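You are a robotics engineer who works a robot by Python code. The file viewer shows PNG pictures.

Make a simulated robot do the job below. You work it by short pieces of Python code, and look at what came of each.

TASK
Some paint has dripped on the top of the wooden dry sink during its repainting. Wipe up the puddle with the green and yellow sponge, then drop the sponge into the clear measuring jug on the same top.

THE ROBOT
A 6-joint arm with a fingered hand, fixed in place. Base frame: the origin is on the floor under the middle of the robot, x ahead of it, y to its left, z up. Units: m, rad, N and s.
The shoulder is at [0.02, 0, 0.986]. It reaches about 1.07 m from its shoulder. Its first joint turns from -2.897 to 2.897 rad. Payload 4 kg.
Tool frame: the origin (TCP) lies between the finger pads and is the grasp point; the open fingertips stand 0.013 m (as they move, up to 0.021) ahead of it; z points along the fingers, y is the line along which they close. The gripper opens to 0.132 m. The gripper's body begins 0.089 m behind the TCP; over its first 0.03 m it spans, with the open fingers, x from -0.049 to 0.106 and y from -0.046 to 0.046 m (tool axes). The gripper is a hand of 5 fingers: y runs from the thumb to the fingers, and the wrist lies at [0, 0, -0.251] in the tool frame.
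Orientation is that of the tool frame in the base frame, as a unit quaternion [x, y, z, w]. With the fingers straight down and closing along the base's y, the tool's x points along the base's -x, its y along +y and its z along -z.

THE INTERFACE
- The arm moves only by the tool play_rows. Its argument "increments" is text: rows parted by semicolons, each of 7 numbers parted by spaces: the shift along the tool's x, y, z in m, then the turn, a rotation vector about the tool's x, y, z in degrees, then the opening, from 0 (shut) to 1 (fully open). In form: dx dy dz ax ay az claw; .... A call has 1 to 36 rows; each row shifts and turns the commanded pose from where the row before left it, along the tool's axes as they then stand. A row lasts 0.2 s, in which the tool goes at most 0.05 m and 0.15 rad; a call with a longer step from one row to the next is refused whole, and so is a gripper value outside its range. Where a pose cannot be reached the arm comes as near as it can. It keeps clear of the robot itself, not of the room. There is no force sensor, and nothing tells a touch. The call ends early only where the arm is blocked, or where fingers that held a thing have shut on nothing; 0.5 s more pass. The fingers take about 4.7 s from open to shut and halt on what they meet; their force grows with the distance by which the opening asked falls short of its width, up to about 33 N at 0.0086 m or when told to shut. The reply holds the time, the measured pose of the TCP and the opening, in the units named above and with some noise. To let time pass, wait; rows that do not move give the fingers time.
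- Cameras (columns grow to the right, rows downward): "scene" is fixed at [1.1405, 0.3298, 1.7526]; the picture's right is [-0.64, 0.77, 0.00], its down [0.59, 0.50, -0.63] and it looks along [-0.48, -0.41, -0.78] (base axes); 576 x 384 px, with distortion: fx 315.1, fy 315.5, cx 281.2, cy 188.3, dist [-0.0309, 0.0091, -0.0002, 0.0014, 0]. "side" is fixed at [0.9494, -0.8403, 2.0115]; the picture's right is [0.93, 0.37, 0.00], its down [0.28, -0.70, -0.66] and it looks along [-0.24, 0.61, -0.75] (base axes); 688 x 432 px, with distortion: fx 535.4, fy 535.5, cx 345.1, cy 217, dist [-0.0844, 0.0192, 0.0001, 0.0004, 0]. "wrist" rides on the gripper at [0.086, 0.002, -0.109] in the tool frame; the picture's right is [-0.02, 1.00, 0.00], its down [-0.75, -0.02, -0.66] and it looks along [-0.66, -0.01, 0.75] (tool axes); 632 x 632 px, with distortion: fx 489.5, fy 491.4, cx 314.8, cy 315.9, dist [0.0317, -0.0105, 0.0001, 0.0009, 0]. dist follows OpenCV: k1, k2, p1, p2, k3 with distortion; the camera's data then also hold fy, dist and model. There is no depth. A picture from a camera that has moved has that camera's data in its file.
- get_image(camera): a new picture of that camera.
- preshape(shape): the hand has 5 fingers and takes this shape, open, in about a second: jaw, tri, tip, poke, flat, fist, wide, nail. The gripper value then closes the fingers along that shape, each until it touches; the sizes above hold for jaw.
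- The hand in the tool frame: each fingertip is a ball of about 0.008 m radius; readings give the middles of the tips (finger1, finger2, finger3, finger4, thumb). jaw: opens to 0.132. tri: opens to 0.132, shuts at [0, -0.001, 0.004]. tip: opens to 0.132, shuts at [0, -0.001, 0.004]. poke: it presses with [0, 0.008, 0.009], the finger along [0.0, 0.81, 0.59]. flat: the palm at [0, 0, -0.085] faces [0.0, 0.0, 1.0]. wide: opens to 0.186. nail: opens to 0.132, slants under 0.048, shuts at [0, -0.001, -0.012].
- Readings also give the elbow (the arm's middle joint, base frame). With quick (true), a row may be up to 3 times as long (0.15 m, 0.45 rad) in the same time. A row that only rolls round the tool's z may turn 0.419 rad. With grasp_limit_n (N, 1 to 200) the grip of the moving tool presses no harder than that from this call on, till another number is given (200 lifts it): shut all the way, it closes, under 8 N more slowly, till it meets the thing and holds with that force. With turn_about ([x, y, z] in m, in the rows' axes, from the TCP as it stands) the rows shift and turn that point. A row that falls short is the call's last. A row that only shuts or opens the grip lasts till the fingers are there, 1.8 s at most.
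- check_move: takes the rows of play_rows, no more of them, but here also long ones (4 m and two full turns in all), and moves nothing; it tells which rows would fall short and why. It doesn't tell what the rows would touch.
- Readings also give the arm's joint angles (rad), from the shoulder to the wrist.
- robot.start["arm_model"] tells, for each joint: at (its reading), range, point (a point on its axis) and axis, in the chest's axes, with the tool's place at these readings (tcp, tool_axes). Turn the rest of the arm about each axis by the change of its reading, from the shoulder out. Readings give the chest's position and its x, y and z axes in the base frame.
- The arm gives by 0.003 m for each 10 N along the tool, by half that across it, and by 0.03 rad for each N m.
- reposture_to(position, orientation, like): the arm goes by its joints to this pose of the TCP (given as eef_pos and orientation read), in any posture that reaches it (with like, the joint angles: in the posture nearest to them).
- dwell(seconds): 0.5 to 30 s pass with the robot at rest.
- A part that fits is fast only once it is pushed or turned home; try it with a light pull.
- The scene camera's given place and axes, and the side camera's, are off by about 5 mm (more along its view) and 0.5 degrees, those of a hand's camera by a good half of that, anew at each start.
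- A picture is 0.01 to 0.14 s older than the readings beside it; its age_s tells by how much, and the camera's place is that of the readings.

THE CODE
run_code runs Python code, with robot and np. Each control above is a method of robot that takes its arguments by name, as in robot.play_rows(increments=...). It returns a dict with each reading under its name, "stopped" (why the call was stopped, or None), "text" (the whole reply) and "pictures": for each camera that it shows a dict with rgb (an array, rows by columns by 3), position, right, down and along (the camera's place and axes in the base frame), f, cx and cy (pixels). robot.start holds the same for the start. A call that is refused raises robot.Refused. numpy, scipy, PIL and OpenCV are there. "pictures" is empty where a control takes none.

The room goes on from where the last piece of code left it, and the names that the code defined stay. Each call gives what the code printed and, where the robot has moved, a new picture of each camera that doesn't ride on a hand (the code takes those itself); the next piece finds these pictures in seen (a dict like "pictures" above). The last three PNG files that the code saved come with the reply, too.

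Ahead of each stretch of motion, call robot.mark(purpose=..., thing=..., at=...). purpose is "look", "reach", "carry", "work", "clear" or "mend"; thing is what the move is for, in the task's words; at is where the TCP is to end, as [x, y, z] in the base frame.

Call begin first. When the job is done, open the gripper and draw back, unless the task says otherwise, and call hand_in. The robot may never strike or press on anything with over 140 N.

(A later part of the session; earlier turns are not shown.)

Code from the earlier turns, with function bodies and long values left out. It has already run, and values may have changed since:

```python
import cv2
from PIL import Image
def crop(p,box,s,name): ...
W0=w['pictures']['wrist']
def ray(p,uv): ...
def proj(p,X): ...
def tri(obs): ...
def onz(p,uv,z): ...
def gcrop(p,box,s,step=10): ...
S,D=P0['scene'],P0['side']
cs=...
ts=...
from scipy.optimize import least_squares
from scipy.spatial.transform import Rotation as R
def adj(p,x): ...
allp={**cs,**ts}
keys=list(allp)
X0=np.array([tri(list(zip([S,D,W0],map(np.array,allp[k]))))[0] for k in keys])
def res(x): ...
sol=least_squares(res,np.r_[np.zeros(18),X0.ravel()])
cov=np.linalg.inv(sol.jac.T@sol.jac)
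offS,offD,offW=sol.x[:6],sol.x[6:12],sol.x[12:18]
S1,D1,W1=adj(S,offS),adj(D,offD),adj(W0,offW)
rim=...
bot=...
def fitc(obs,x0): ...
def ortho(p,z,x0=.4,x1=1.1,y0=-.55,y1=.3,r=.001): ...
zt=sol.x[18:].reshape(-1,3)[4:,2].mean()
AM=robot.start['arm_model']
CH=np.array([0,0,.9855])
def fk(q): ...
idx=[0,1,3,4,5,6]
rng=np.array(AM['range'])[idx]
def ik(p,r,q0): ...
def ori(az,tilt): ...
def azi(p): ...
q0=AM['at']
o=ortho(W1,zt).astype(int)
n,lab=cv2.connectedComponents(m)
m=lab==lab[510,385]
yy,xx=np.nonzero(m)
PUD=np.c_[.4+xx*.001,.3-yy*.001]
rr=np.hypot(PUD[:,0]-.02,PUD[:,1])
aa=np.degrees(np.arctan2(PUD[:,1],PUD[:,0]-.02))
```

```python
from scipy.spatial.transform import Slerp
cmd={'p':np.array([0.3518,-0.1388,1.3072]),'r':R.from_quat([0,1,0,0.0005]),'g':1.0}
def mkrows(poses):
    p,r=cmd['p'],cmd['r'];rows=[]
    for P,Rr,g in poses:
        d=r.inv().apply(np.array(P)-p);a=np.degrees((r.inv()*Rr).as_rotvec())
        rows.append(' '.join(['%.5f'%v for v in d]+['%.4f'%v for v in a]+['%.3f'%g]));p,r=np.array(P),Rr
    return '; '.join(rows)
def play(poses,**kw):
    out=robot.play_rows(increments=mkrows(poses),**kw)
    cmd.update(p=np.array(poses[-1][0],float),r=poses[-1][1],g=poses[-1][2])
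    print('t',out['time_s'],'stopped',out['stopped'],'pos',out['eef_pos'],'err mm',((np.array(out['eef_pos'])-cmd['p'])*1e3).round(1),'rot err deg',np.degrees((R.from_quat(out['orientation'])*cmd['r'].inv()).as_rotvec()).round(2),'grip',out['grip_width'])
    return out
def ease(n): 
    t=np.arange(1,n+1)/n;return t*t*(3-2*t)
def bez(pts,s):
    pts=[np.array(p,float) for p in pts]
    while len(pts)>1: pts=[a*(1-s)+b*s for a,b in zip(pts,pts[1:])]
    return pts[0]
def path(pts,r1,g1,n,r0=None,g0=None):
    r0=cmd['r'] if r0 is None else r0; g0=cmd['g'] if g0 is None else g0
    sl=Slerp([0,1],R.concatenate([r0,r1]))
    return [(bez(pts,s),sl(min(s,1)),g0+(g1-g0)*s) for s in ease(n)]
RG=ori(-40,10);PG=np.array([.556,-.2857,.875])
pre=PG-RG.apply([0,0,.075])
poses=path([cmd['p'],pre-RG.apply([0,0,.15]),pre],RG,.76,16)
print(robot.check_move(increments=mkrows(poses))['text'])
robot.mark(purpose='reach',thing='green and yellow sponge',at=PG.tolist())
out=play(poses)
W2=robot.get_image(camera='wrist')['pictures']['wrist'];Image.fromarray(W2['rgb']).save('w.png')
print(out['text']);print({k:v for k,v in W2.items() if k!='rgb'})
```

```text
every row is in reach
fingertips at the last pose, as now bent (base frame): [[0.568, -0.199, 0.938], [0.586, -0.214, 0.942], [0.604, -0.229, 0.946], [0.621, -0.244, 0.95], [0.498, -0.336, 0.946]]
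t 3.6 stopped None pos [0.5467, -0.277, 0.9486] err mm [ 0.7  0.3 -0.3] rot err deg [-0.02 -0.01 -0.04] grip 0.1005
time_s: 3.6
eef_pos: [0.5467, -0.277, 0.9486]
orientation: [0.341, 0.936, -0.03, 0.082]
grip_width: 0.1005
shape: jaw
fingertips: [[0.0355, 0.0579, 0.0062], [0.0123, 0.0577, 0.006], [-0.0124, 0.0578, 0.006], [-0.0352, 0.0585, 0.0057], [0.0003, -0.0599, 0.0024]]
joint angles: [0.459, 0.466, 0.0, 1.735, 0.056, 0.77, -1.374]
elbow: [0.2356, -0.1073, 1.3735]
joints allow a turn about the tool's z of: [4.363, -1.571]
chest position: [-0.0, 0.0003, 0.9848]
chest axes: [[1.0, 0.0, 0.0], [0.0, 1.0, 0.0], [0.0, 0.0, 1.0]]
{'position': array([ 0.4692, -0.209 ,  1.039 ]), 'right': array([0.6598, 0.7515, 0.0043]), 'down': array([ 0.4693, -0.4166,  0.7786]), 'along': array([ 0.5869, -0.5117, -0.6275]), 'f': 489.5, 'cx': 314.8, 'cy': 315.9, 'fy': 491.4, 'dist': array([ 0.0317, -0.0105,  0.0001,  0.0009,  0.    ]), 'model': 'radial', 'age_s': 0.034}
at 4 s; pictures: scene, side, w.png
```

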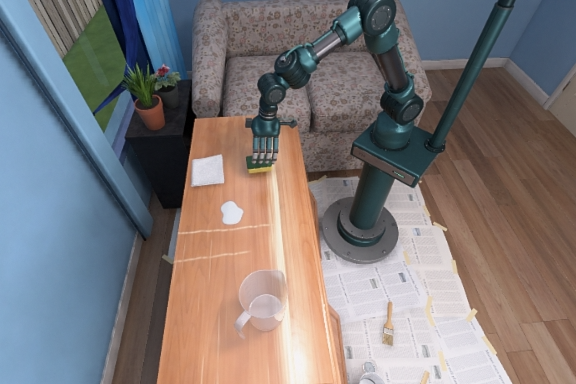

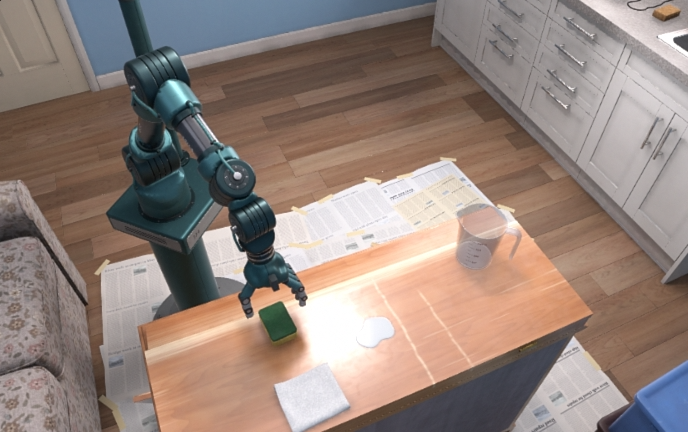

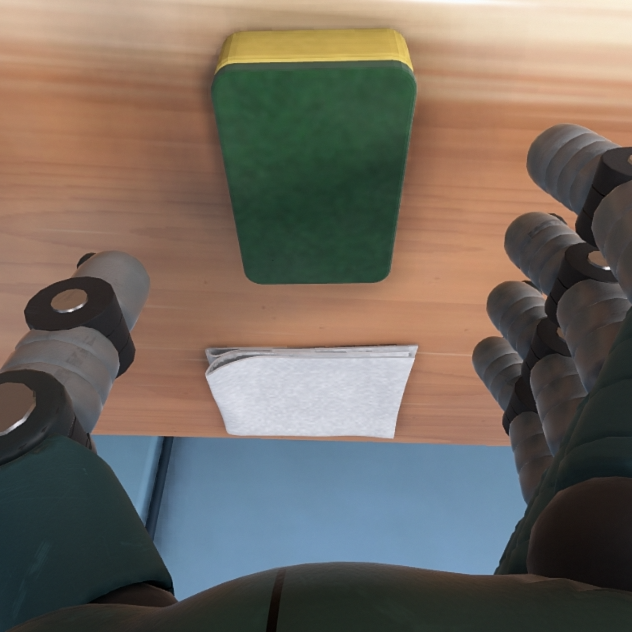

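```python
gcrop(W2,(195,15,435,125),5).save('a.png')
gcrop(W2,(215,215,425,300),5).save('b.png')
print(proj(W2,sol.x[18:30].reshape(4,3)))
```

```text
[[245.56067193 278.395129  ]
 [205.38357133  60.75604597]
 [413.04275879  53.33047646]
 [385.0825398  276.7851814 ]]
at 4 s; pictures: a.png, b.png
```

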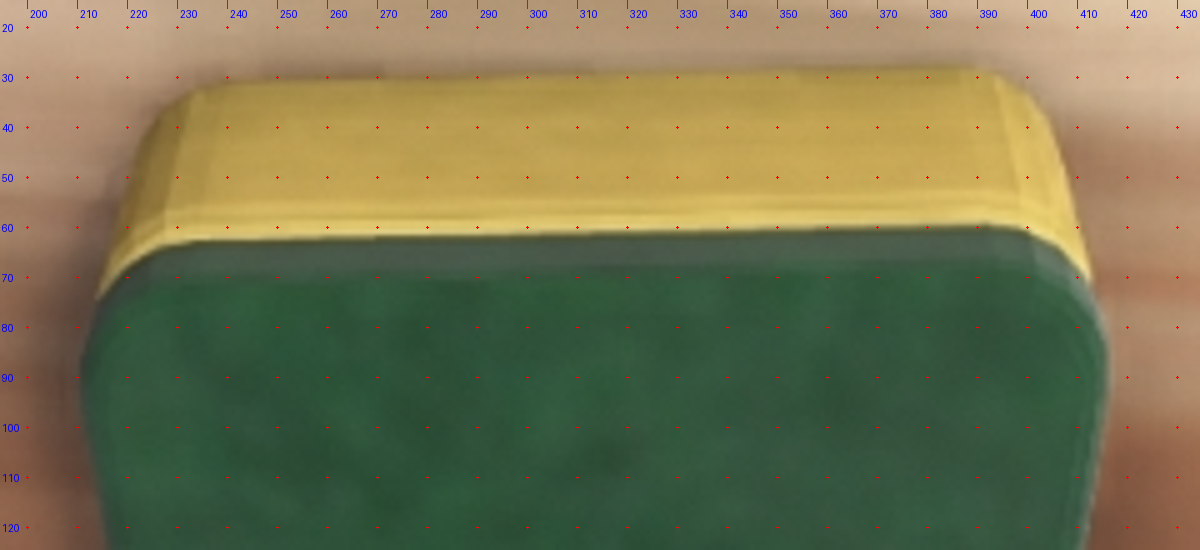

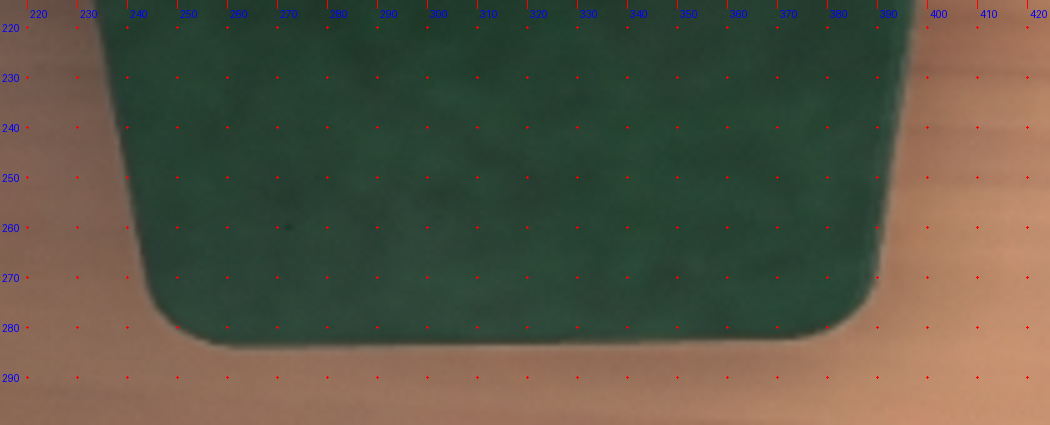

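```python
c2={'A':(246.3,284),'B':(207,69.5),'C':(419,65),'D':(388.7,282)}
def adjw(p,x):
    A=np.array([p['right'],p['down'],p['along']]).T
    return adj(p,np.r_[A@x[:3],A@x[3:6]])
def res2(x):
    r=[];Xs=x[21:].reshape(-1,3)
    for i,(p,sp,sr) in enumerate([(S,.005,.5),(D,.005,.5),(W0,.003,.3)]):
        q=(adjw if i==2 else adj)(p,x[6*i:6*i+6]);r+=list(x[6*i:6*i+3]/sp)+list(x[6*i+3:6*i+6]/np.radians(sr))
        r+=list(((proj(q,Xs)-np.array([allp[k][i] for k in keys]))/.6).ravel())
    q=adj(adjw(W2,x[12:18]),np.r_[x[18:21],0,0,0]);r+=list(x[18:21]/.0005)
    r+=list(((proj(q,Xs[:4])-np.array([c2[k] for k in 'ABCD']))/1.2).ravel())
    r+=list((Xs[:4,2]-Xs[:4,2].mean())/.0005)+list((Xs[4:,2]-Xs[4:,2].mean())/.0003)
    return np.array(r)
s2=least_squares(res2,np.r_[np.zeros(21),X0.ravel()])
print(s2.x[:18].reshape(3,6).round(4));XS=s2.x[21:].reshape(-1,3);print(XS.round(4),s2.cost)
print(np.sqrt(np.diag(np.linalg.inv(s2.jac.T@s2.jac)))[21:24], XS[:4].mean(0))
for a,b in [(1,0),(2,3),(1,2),(0,3)]:
    d=XS[b]-XS[a];print(np.linalg.norm(d),np.degrees(np.arctan2(d[1],d[0])))
offS,offD,offW=s2.x[:6],s2.x[6:12],s2.x[12:18]
S1,D1,W1=adj(S,offS),adj(D,offD),adjw(W0,offW)
print(fitc(list(zip([S1,D1,W1],rim)),[.9,.1,1,.06]));print(fitc(list(zip([S1,D1,W1],bot)),[.9,.1,.85,.05]))
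u=np.array([np.cos(np.radians(-40)),np.sin(np.radians(-40)),0])
for z in [.848,.852,.856]: print(z,(onz(adjw(W2,offW),(315,29),z)-XS[:4].mean(0))@u)
```

```text
[[-0.0002 -0.0027 -0.0006 -0.004  -0.0047  0.0017]
 [ 0.0008  0.0011  0.0028  0.0036 -0.0017 -0.0008]
 [-0.0013 -0.0007 -0.0002 -0.0032 -0.0003 -0.0009]]
[[ 0.5722 -0.3417  0.8874]
 [ 0.4994 -0.2798  0.8871]
 [ 0.5404 -0.2311  0.8872]
 [ 0.6142 -0.2927  0.8873]
 [ 0.9518 -0.2877  0.8565]
 [ 1.0243 -0.2147  0.8564]
 [ 0.9408 -0.1396  0.8565]
 [ 0.8467 -0.0601  0.8566]
 [ 1.0045 -0.1964  0.8565]] 7.661240939798142
[0.00210665 0.00231452 0.00332348] [ 0.55656514 -0.28631137  0.88723102]
0.09552702270180548 -40.327324483586956
0.09610824231669875 -39.83101635749297
0.06367666204528213 49.94717634478432
0.06450907687783998 49.430355074940834
(array([0.9531, 0.1058, 1.0017, 0.0587]), np.float64(0.0026544887941016143))
(array([0.9527, 0.1066, 0.8588, 0.049 ]), np.float64(0.003923999411271521))
0.848 -0.04306247671399046
0.852 -0.044619620875069925
0.856 -0.04617676503614943
at 4 s; pictures: none, as the robot has not moved
```

```python
ZT=.8565
PG=np.array([.5565,-.2863,.881])+RG.apply([0,.001,0])
robot.mark(purpose='reach',thing='green and yellow sponge',at=PG.tolist())
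poses=path([cmd['p'],PG],RG,.66,7)
poses+=[(PG,RG,0.0)]
out=play(poses,grasp_limit_n=14)
print(out['text'])
W3=robot.get_image(camera='wrist')['pictures']['wrist'];Image.fromarray(W3['rgb']).save('w.png')
```

```text
t 10.4 stopped None pos [0.5589, -0.2854, 0.8808] err mm [ 1.8  0.1 -0.2] rot err deg [-0.06 -0.11 -0.03] grip 0.0299
time_s: 10.4
eef_pos: [0.5589, -0.2854, 0.8808]
orientation: [0.341, 0.936, -0.03, 0.083]
grip_width: 0.0299
shape: jaw
fingertips: [[0.0353, 0.0015, 0.0049], [0.0119, 0.0022, 0.0047], [-0.0112, 0.0025, 0.0047], [-0.0351, 0.0013, 0.004], [-0.0006, -0.0458, 0.003]]
joint angles: [0.464, 0.572, 0.0, 1.761, 0.051, 0.635, -1.37]
elbow: [0.2699, -0.1227, 1.3455]
joints allow a turn about the tool's z of: [4.363, -1.571]
chest position: [-0.0, 0.0003, 0.9848]
chest axes: [[1.0, 0.0, 0.0], [0.0, 1.0, 0.0], [0.0, 0.0, 1.0]]
at 10 s; pictures: scene, side, w.png
```

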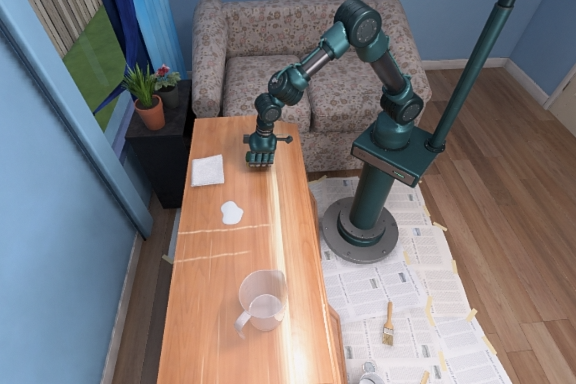

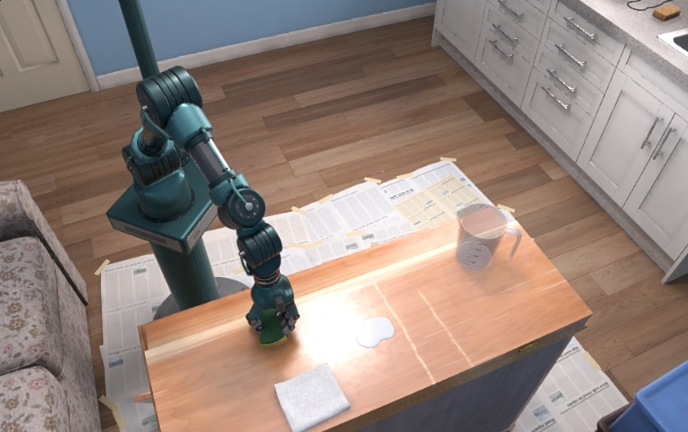

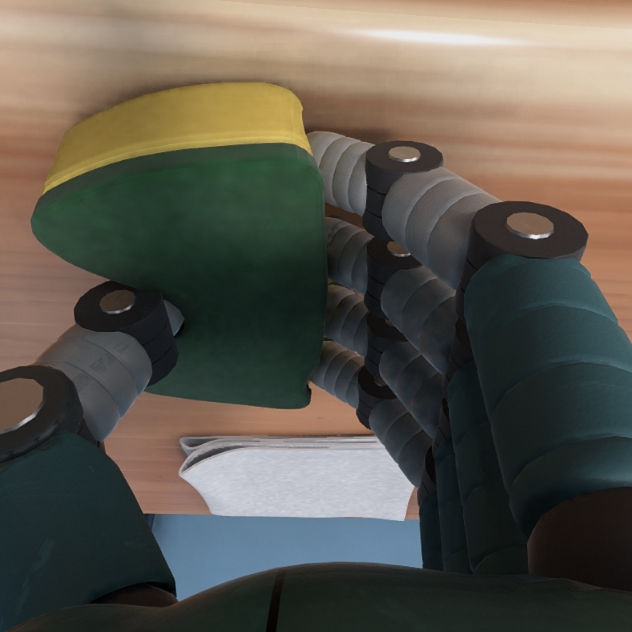

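```python
gcrop(seen['scene'],(230,125,300,190),12).save('a.png')
gcrop(seen['side'],(235,285,315,360),12).save('b.png')
W3a=adjw(W3,offW)
PGm=np.array(out['eef_pos'])
for uv in [(32,225),(322,170),(308,405),(155,393),(200,150),(183,325)]:
    print(uv,RG.inv().apply(onz(W3a,uv,.887)-PGm).round(4))
for uv in [(70,128),(200,85),(290,90)]:
    print(uv,RG.inv().apply(onz(W3a,uv,.858)-PGm).round(4))
```

```text
(32, 225) [ 0.031  -0.0631 -0.0118]
(322, 170) [ 0.044   0.0014 -0.014 ]
(308, 405) [-0.0519 -0.0043  0.0029]
(155, 393) [-0.0422 -0.0563  0.0012]
(200, 150) [ 0.0488 -0.0222 -0.0149]
(183, 325) [-0.0053 -0.0381 -0.0054]
(70, 128) [ 0.0421 -0.0611  0.0157]
(200, 85) [ 0.0521 -0.0266  0.014 ]
(290, 90) [ 0.0506 -0.0058  0.0142]
at 10 s; pictures: a.png, b.png
```

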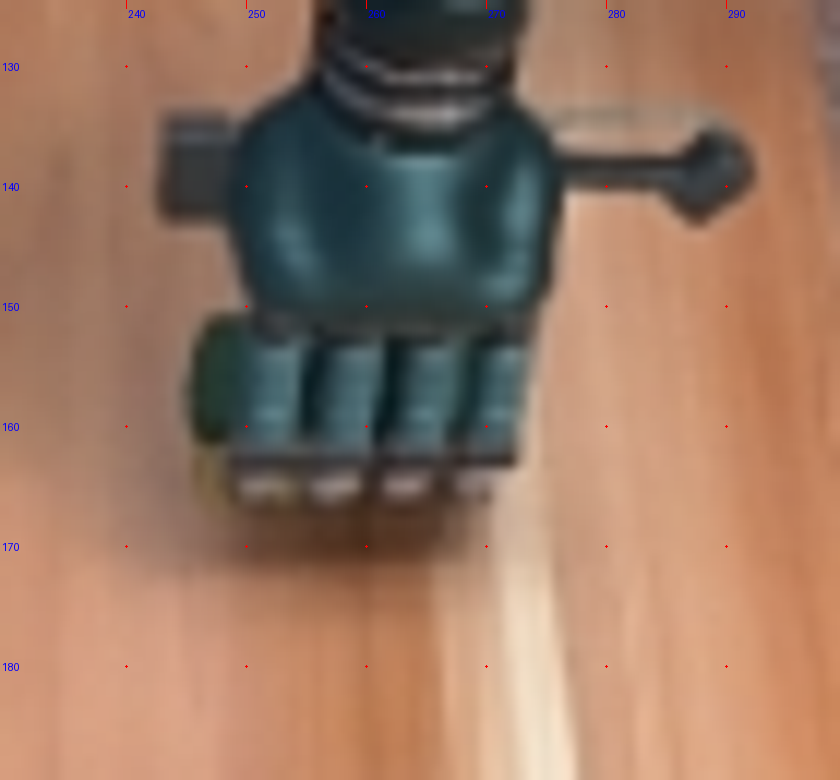

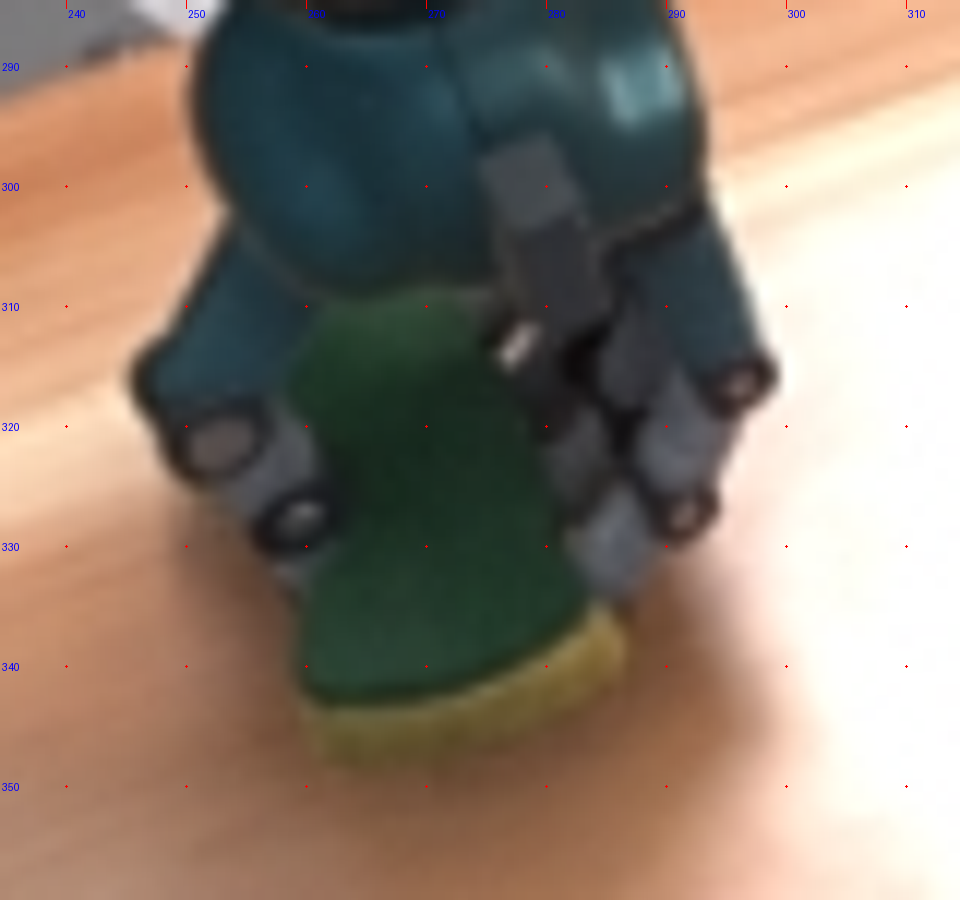

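```python
robot.mark(purpose='mend',thing='green and yellow sponge',at=PG.tolist())
out=play([(PG,RG,.33),(PG,RG,.33)])
print(out['text'])
W3=robot.get_image(camera='wrist')['pictures']['wrist'];Image.fromarray(W3['rgb']).save('w.png')
```

```text
t 11.8 stopped None pos [0.5591, -0.2851, 0.8807] err mm [ 2.   0.4 -0.3] rot err deg [-0.06 -0.11 -0.03] grip 0.0429
time_s: 11.8
eef_pos: [0.5591, -0.2851, 0.8807]
orientation: [0.341, 0.936, -0.03, 0.083]
grip_width: 0.0429
shape: jaw
fingertips: [[0.0351, 0.0268, 0.0048], [0.0124, 0.0265, 0.0048], [-0.0122, 0.0279, 0.0052], [-0.0348, 0.0265, 0.0045], [0.0002, -0.0327, 0.0023]]
joint angles: [0.464, 0.572, 0.0, 1.761, 0.049, 0.635, -1.37]
elbow: [0.2699, -0.1227, 1.3455]
joints allow a turn about the tool's z of: [4.363, -1.571]
chest position: [-0.0, 0.0003, 0.9848]
chest axes: [[1.0, 0.0, 0.0], [0.0, 1.0, 0.0], [0.0, 0.0, 1.0]]
at 12 s; pictures: scene, side, w.png
```

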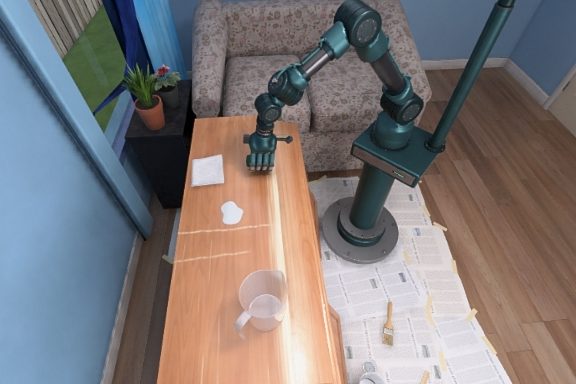

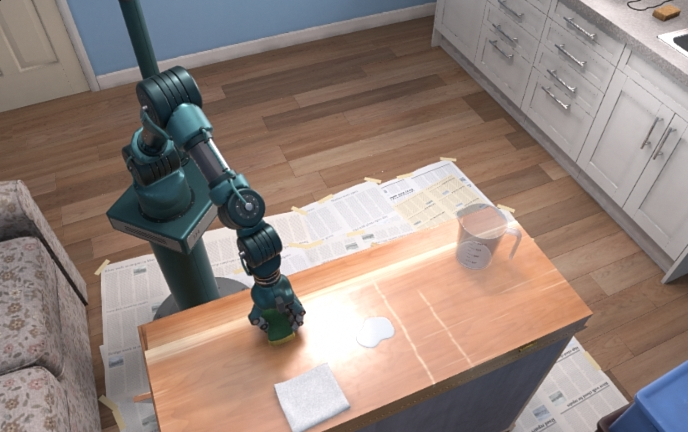

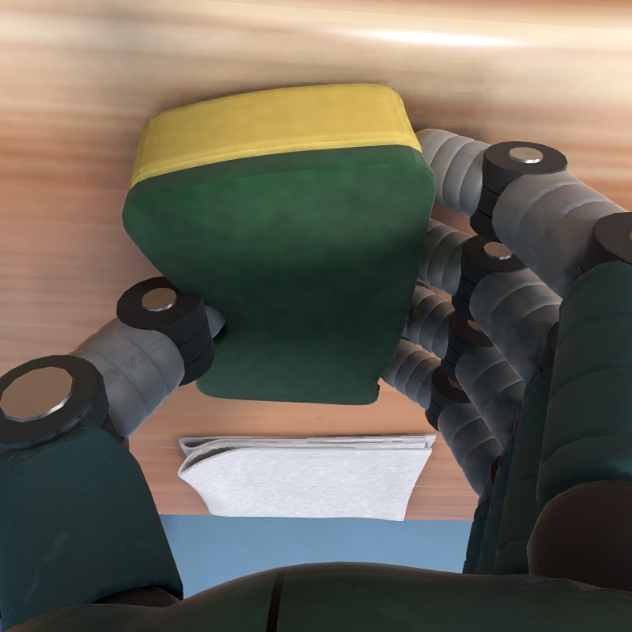

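```python
cmd['p']=cmd['p']+np.array([.0017,.0003,-.0002])
def pol(r,az,z): return np.array([.02+r*np.cos(np.radians(az)),r*np.sin(np.radians(az)),z])
G=.33
P1=pol(.792,-21.3,.895)
robot.mark(purpose='carry',thing='green and yellow sponge',at=P1.tolist())
p0=cmd['p']
poses=path([p0,p0+[0,0,.06],(p0+P1)/2+[0,.04,.06],P1+[0,0,.05],P1],ori(-21.3,10),G,14)
out=play(poses)
print(out['text'])
W4=robot.get_image(camera='wrist')['pictures']['wrist'];Image.fromarray(W4['rgb']).save('w.png')
```

```text
t 15.4 stopped None pos [0.7572, -0.2888, 0.8953] err mm [-0.7 -1.1  0.3] rot err deg [-0.02 -0.27 -0.21] grip 0.0439
time_s: 15.4
eef_pos: [0.7572, -0.2888, 0.8953]
orientation: [0.186, 0.979, -0.016, 0.088]
grip_width: 0.0439
shape: jaw
fingertips: [[0.0355, 0.0264, 0.0057], [0.0122, 0.0248, 0.006], [-0.0121, 0.0253, 0.0067], [-0.0347, 0.0251, 0.0061], [0.0002, -0.0381, 0.003]]
joint angles: [0.374, 0.955, 0.0, 0.932, -0.002, 1.079, -1.569]
elbow: [0.3878, -0.1439, 1.2147]
joints allow a turn about the tool's z of: [4.538, -1.396]
chest position: [-0.0, 0.0003, 0.9848]
chest axes: [[1.0, 0.0, 0.0], [0.0, 1.0, 0.0], [0.0, 0.0, 1.0]]
at 15 s; pictures: scene, side, w.png
```

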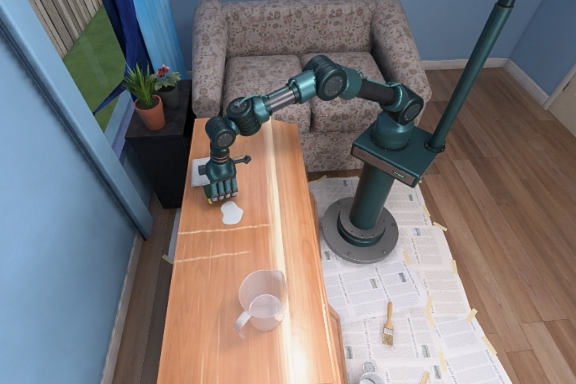

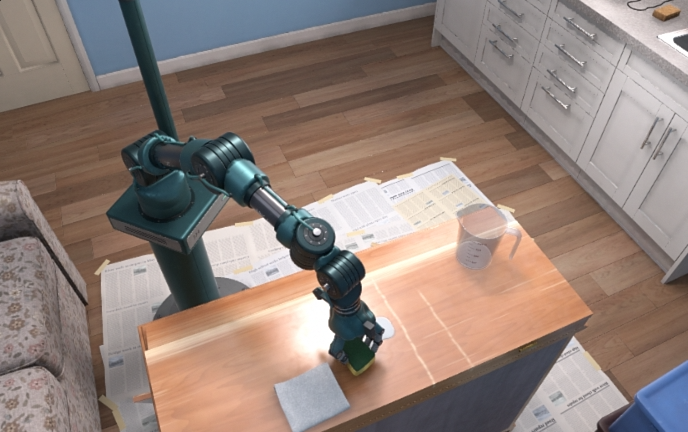

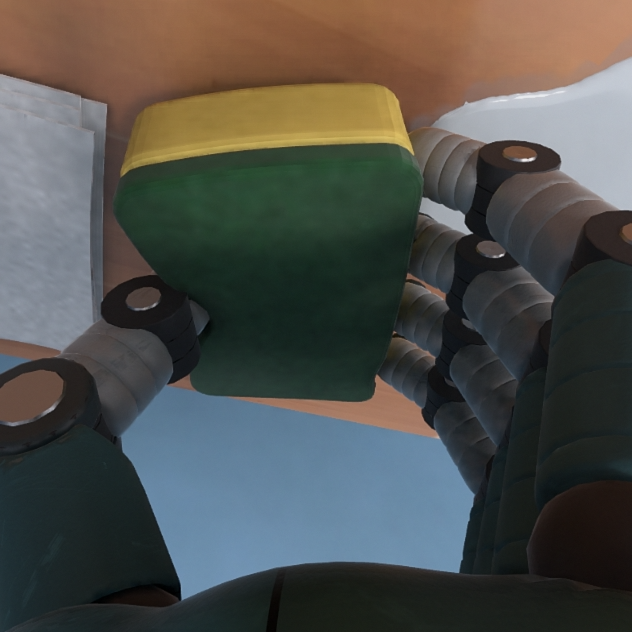

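```python
W4a=adjw(W4,offW)
im0=W0['rgb'].astype(int);m=((im0[...,2]>im0[...,0])&(im0[...,2]>150)).astype(np.uint8);n,lab=cv2.connectedComponents(m);m=(lab==lab[328,275]).astype(np.uint8)
ct=cv2.findContours(m,cv2.RETR_EXTERNAL,cv2.CHAIN_APPROX_NONE)[0][0].reshape(-1,2)
im=W4['rgb'].copy()
for z,col in [(.850,(255,0,0)),(.8565,(0,255,0)),(.863,(0,0,255))]:
    X=np.array([onz(W1,uv,z) for uv in ct])
    r_=np.hypot(X[:,0]-.02,X[:,1]);a_=np.degrees(np.arctan2(X[:,1],X[:,0]-.02));print(z,r_.min(),r_.max(),a_.min(),a_.max())
    for uv in proj(W4a,X): cv2.circle(im,tuple(int(v) for v in uv),1,col,-1)
Image.fromarray(im).resize((1264,1264)).save('w.png')
for uv,z in [((107,104),.858),((103,300),.858),((130,125),.873),((380,85),.873),((260,87),.873),((372,398),.9015),((195,390),.9015),((280,399),.9015)]:
    X=onz(W4a,uv,z);print(uv,X.round(4),np.hypot(X[0]-.02,X[1]).round(4),azi(X).round(2))
```

```text
0.85 0.7591678446969667 0.8359877125982831 -19.155159437444865 -12.157483640910087
0.8565 0.7535655766523861 0.8294987551503844 -19.197627203909295 -12.226936901289378
0.863 0.7479642377880568 0.8230106583819164 -19.240737748700543 -12.297468478530853
(107, 104) [ 0.7028 -0.3278  0.858 ] 0.7574 -25.64
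(103, 300) [ 0.7671 -0.3855  0.858 ] 0.8407 -27.29
(130, 125) [ 0.7042 -0.3171  0.873 ] 0.7541 -24.87
(380, 85) [ 0.7183 -0.2569  0.873 ] 0.7441 -20.2
(260, 87) [ 0.708  -0.2829  0.873 ] 0.7439 -22.35
(372, 398) [ 0.8092 -0.2892  0.9015] 0.8405 -20.12
(195, 390) [ 0.7805 -0.3434  0.9015] 0.8344 -24.3
(280, 399) [ 0.7974 -0.3193  0.9015] 0.8404 -22.33
at 15 s; pictures: w.png
```

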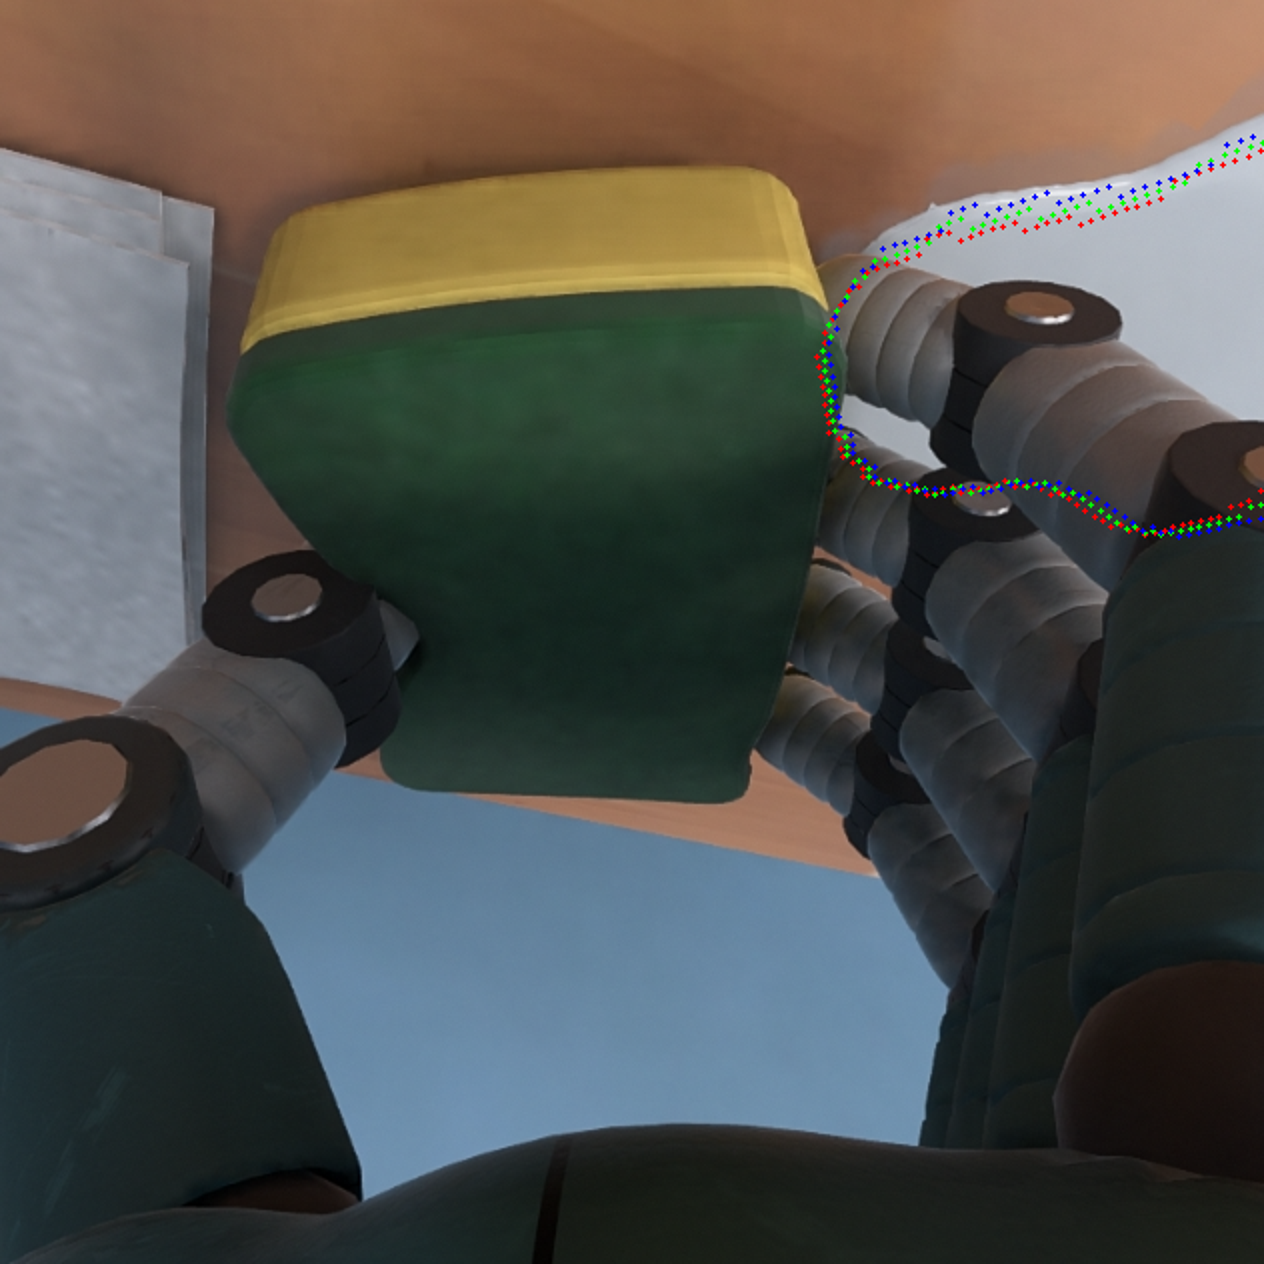

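```python
ZW=.8782
robot.mark(purpose='work',thing='puddle of paint',at=pol(.792,-7.5,ZW).tolist())
poses=path([cmd['p'],pol(.792,-21.1,ZW)],ori(-21.1,10),G,4)
poses+=[(pol(.792,a,ZW),ori(a,10),G) for a in np.linspace(-21.1,-7.5,33)[1:]]
out=play(poses)
print(out['fingertips'])
W5=robot.get_image(camera='wrist')['pictures']['wrist'];Image.fromarray(W5['rgb']).save('w.png')
s_=robot.get_image(camera='scene')['pictures']['scene'];d_=robot.get_image(camera='side')['pictures']['side']
crop(s_,(170,150,310,290),6,'a.png');crop(d_,(300,250,480,400),5,'b.png')
```

```text
t 23.1 stopped None pos [0.8047, -0.1035, 0.8783] err mm [-0.5 -0.1  0.1] rot err deg [-0.28  0.01  0.22] grip 0.0439
[[0.0354, 0.0253, 0.0049], [0.0122, 0.0248, 0.006], [-0.0121, 0.0253, 0.0067], [-0.0355, 0.0234, 0.0048], [0.0002, -0.0381, 0.003]]
at 23 s; pictures: scene, side, w.png, a.png, b.png
```

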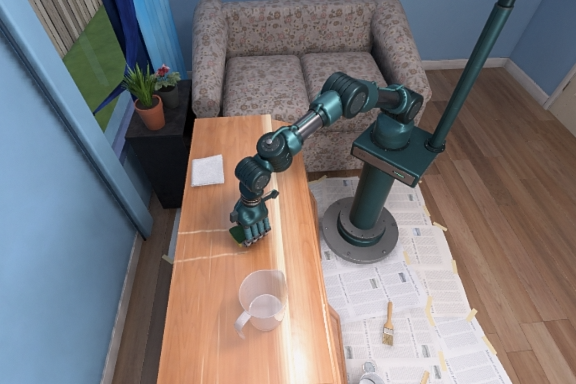

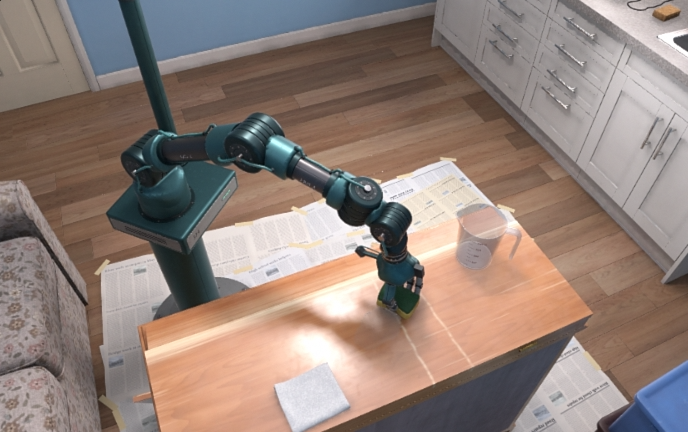

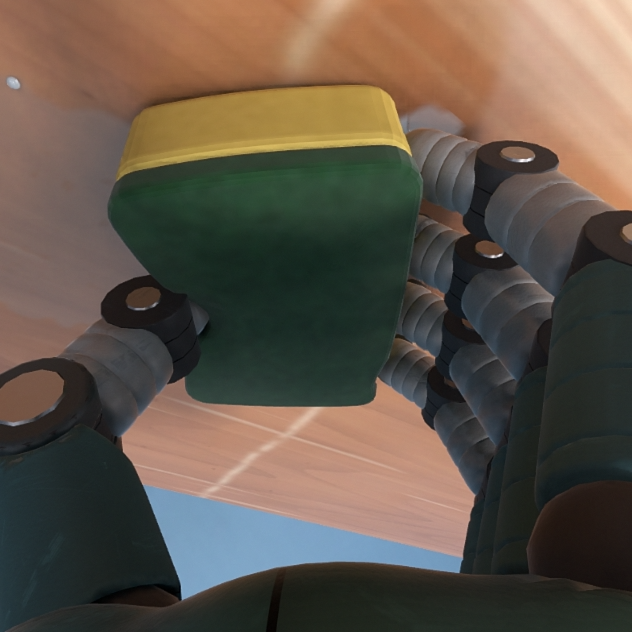

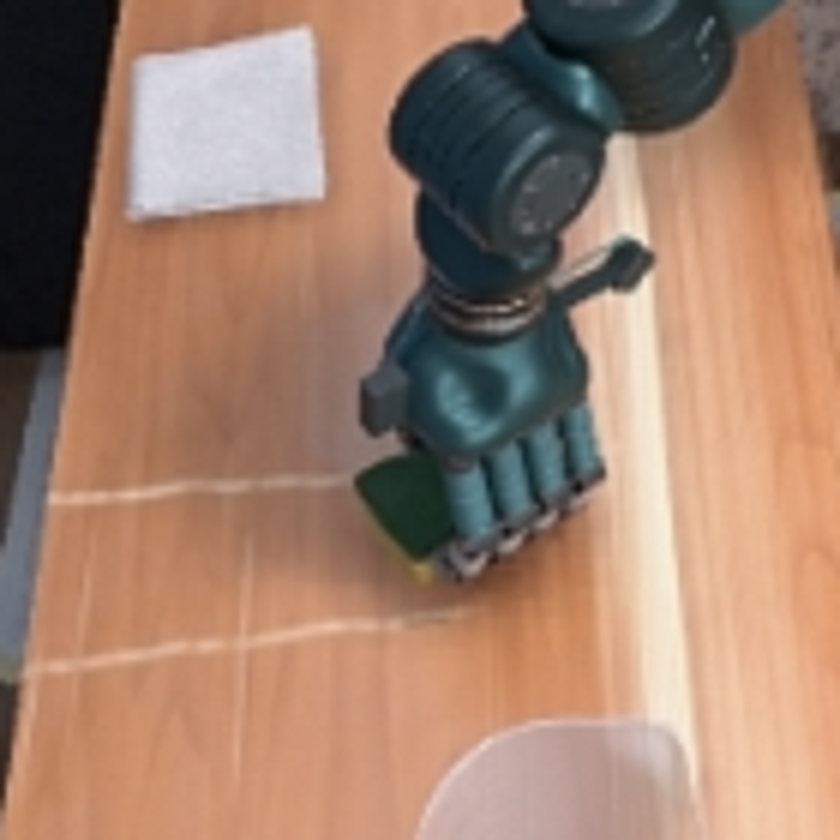

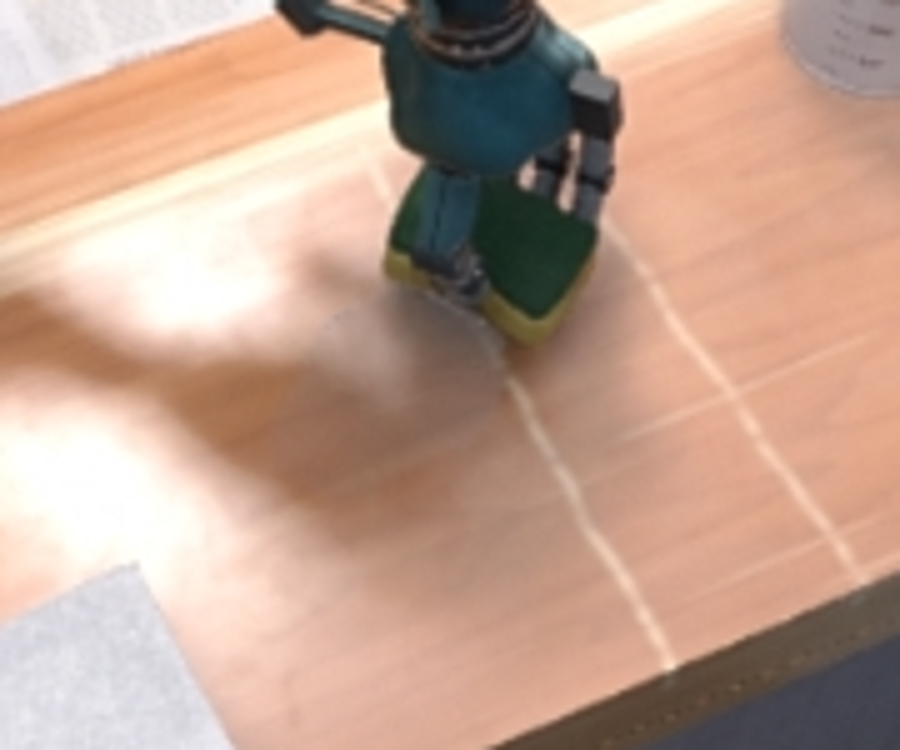

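```python
W5a=adjw(W5,offW)
def rp(p,uv,z=ZT):
    X=onz(p,uv,z);return X.round(4),np.hypot(X[0]-.02,X[1]).round(4),azi(X).round(2)
for uv in [(13,83),(0,95),(60,110),(115,125),(415,108),(440,108),(462,125),(130,112),(380,87),(260,88)]: print(uv,rp(W5a,uv))
crop(W5,(360,70,560,420),4,'a.png')
Image.fromarray(np.clip(W5['rgb']*1.5,0,255).astype(np.uint8)).crop((0,40,240,400)).resize((960,1440),Image.BICUBIC).save('w.png')
ds=np.mean([robot.get_image(camera='side')['pictures']['side']['rgb'] for _ in range(6)],0).astype(np.uint8)
Image.fromarray(ortho(dict(D1,rgb=ds),ZT,.65,.95,-.35,0,.0003)).save('b.png')
```

```text
(13, 83) (array([ 0.7473, -0.1663,  0.8565]), np.float64(0.7461), np.float64(-12.88))
(0, 95) (array([ 0.7495, -0.1711,  0.8565]), np.float64(0.7493), np.float64(-13.2))
(60, 110) (array([ 0.7548, -0.1592,  0.8565]), np.float64(0.7519), np.float64(-12.23))
(115, 125) (array([ 0.7603, -0.1479,  0.8565]), np.float64(0.7549), np.float64(-11.3))
(415, 108) (array([ 0.7665, -0.0743,  0.8565]), np.float64(0.7502), np.float64(-5.68))
(440, 108) (array([ 0.7675, -0.0684,  0.8565]), np.float64(0.7506), np.float64(-5.23))
(462, 125) (array([ 0.7727, -0.0628,  0.8565]), np.float64(0.7553), np.float64(-4.77))
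(130, 112) (array([ 0.7576, -0.1428,  0.8565]), np.float64(0.7513), np.float64(-10.95))
(380, 87) (array([ 0.7602, -0.0824,  0.8565]), np.float64(0.7448), np.float64(-6.36))
(260, 88) (array([ 0.7563, -0.1102,  0.8565]), np.float64(0.7445), np.float64(-8.51))
at 23 s; pictures: a.png, w.png, b.png
```

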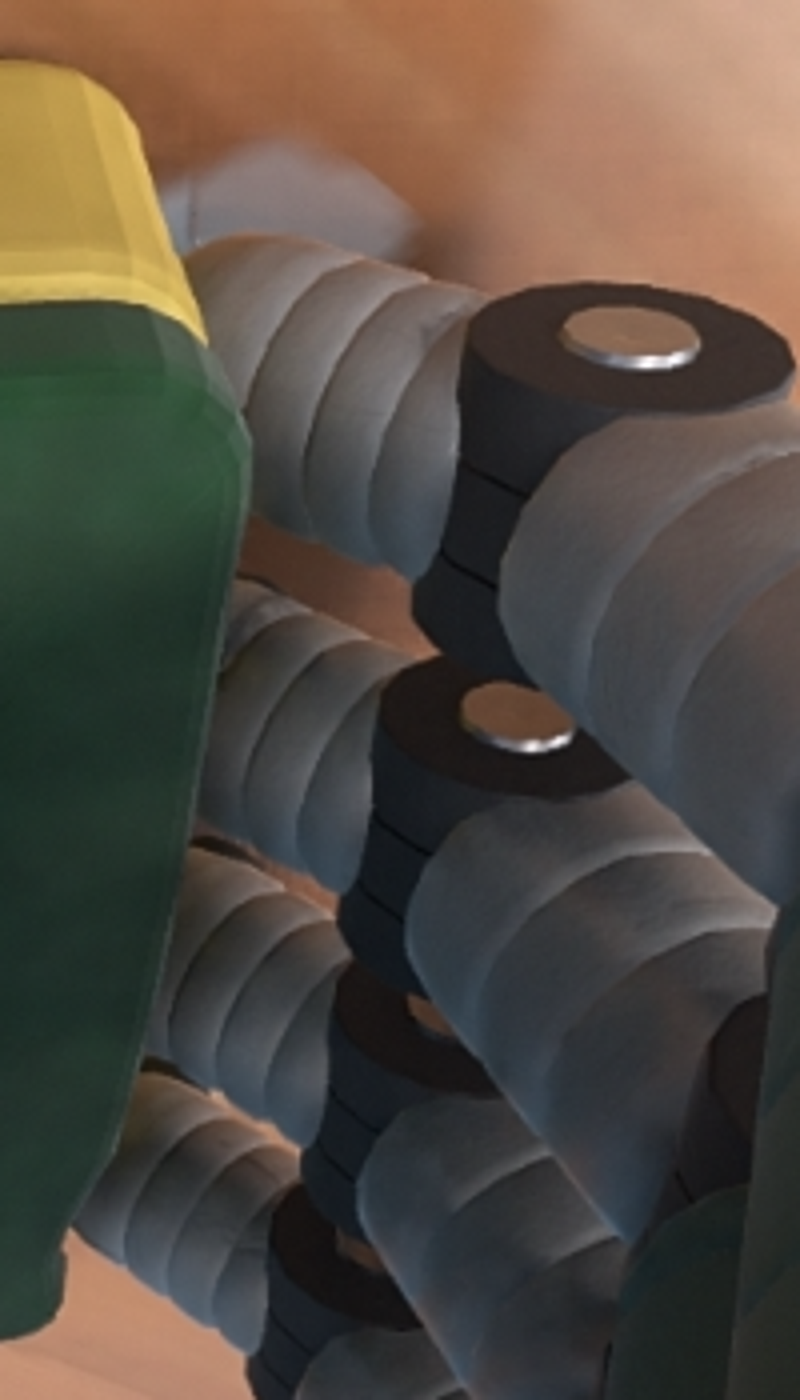

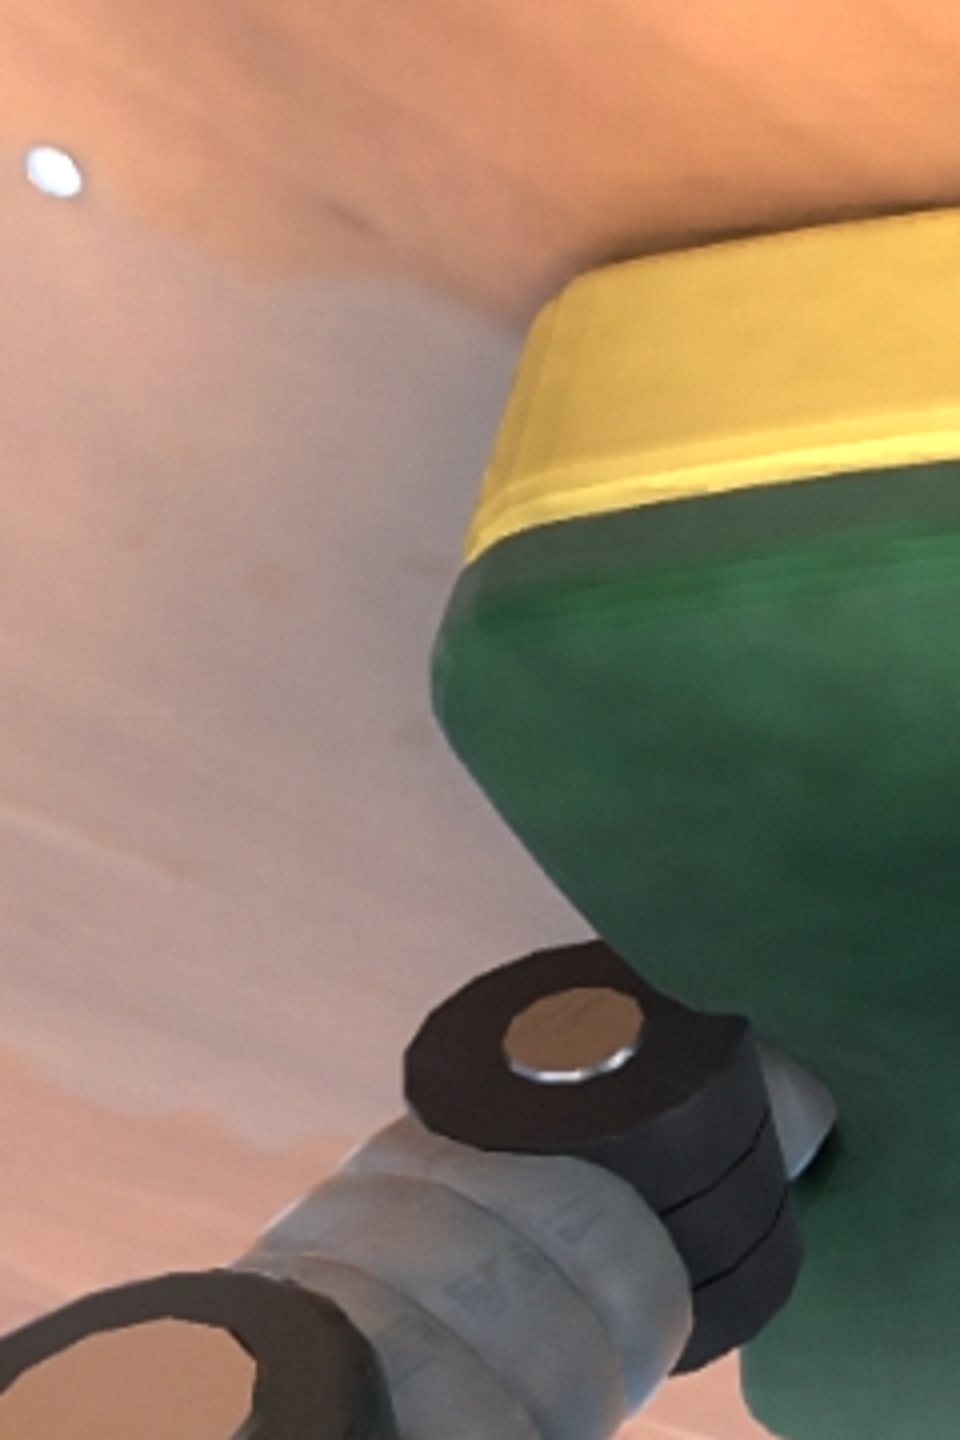

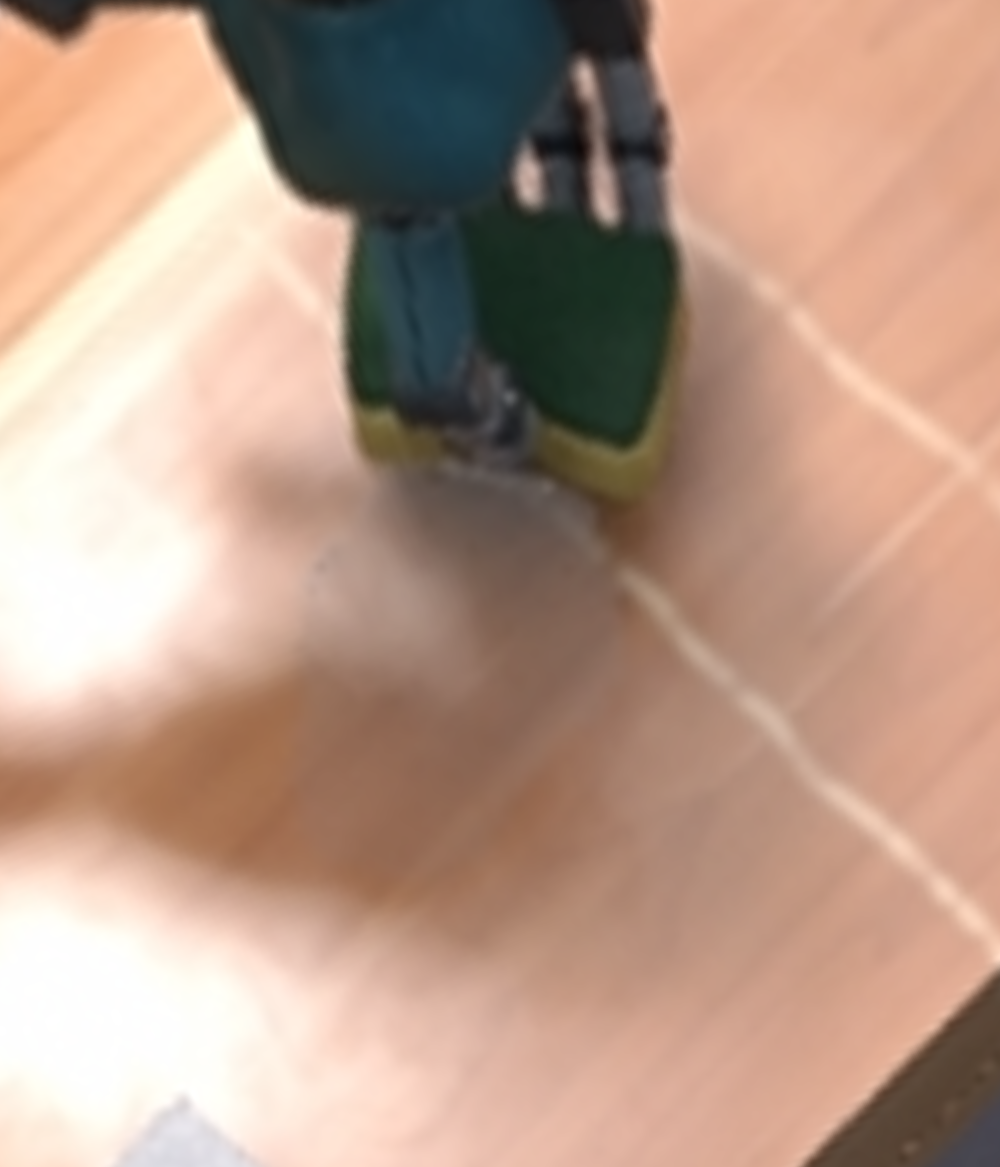

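```python
ZW=.8778
robot.mark(purpose='work',thing='puddle of paint',at=pol(.784,-20.8,ZW).tolist())
p0=cmd['p'];p1=pol(.786,-4.6,ZW)
poses=path([p0,p0+[0,0,.022],p1+[0,0,.022],p1],ori(-4.6,10),G,7)
poses+=[poses[-1]]*3
al=np.linspace(-4.6,-20.8,45)[1:]
poses+=[(pol(np.interp(-a,[4.6,10],[.786,.784]),a,ZW),ori(a,10),G) for a in al]
out=play(poses[:30])
W6=robot.get_image(camera='wrist')['pictures']['wrist']
out=play(poses[30:])
print(out['fingertips'])
W7=robot.get_image(camera='wrist')['pictures']['wrist'];Image.fromarray(np.hstack([W6['rgb'],W7['rgb']])).save('w.png')
def avg(cam,n=6): return np.mean([robot.get_image(camera=cam)['pictures'][cam]['rgb'] for _ in range(n)],0).astype(np.uint8)
def cmp():
    for c,p,nm in [('scene',S1,'a.png'),('side',D1,'b.png')]:
        Image.fromarray(np.hstack([ortho(p,ZT,.68,.92,-.33,.03,.0004),ortho(dict(p,rgb=avg(c)),ZT,.68,.92,-.33,.03,.0004)])).save(nm)
cmp()
```

```text
t 29.5 stopped None pos [0.7865, -0.1598, 0.8786] err mm [-0.5  2.7  0.8] rot err deg [ 0.09 -0.04  0.33] grip 0.0443
t 34.7 stopped None pos [0.7558, -0.277, 0.8797] err mm [2.9 1.4 1.9] rot err deg [ 0.25 -0.19  0.35] grip 0.0443
[[0.0345, 0.026, 0.0055], [0.0124, 0.0262, 0.0062], [-0.0121, 0.0253, 0.0067], [-0.0348, 0.0249, 0.0063], [0.0002, -0.0374, 0.0037]]
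at 35 s; pictures: scene, side, w.png, a.png, b.png
```

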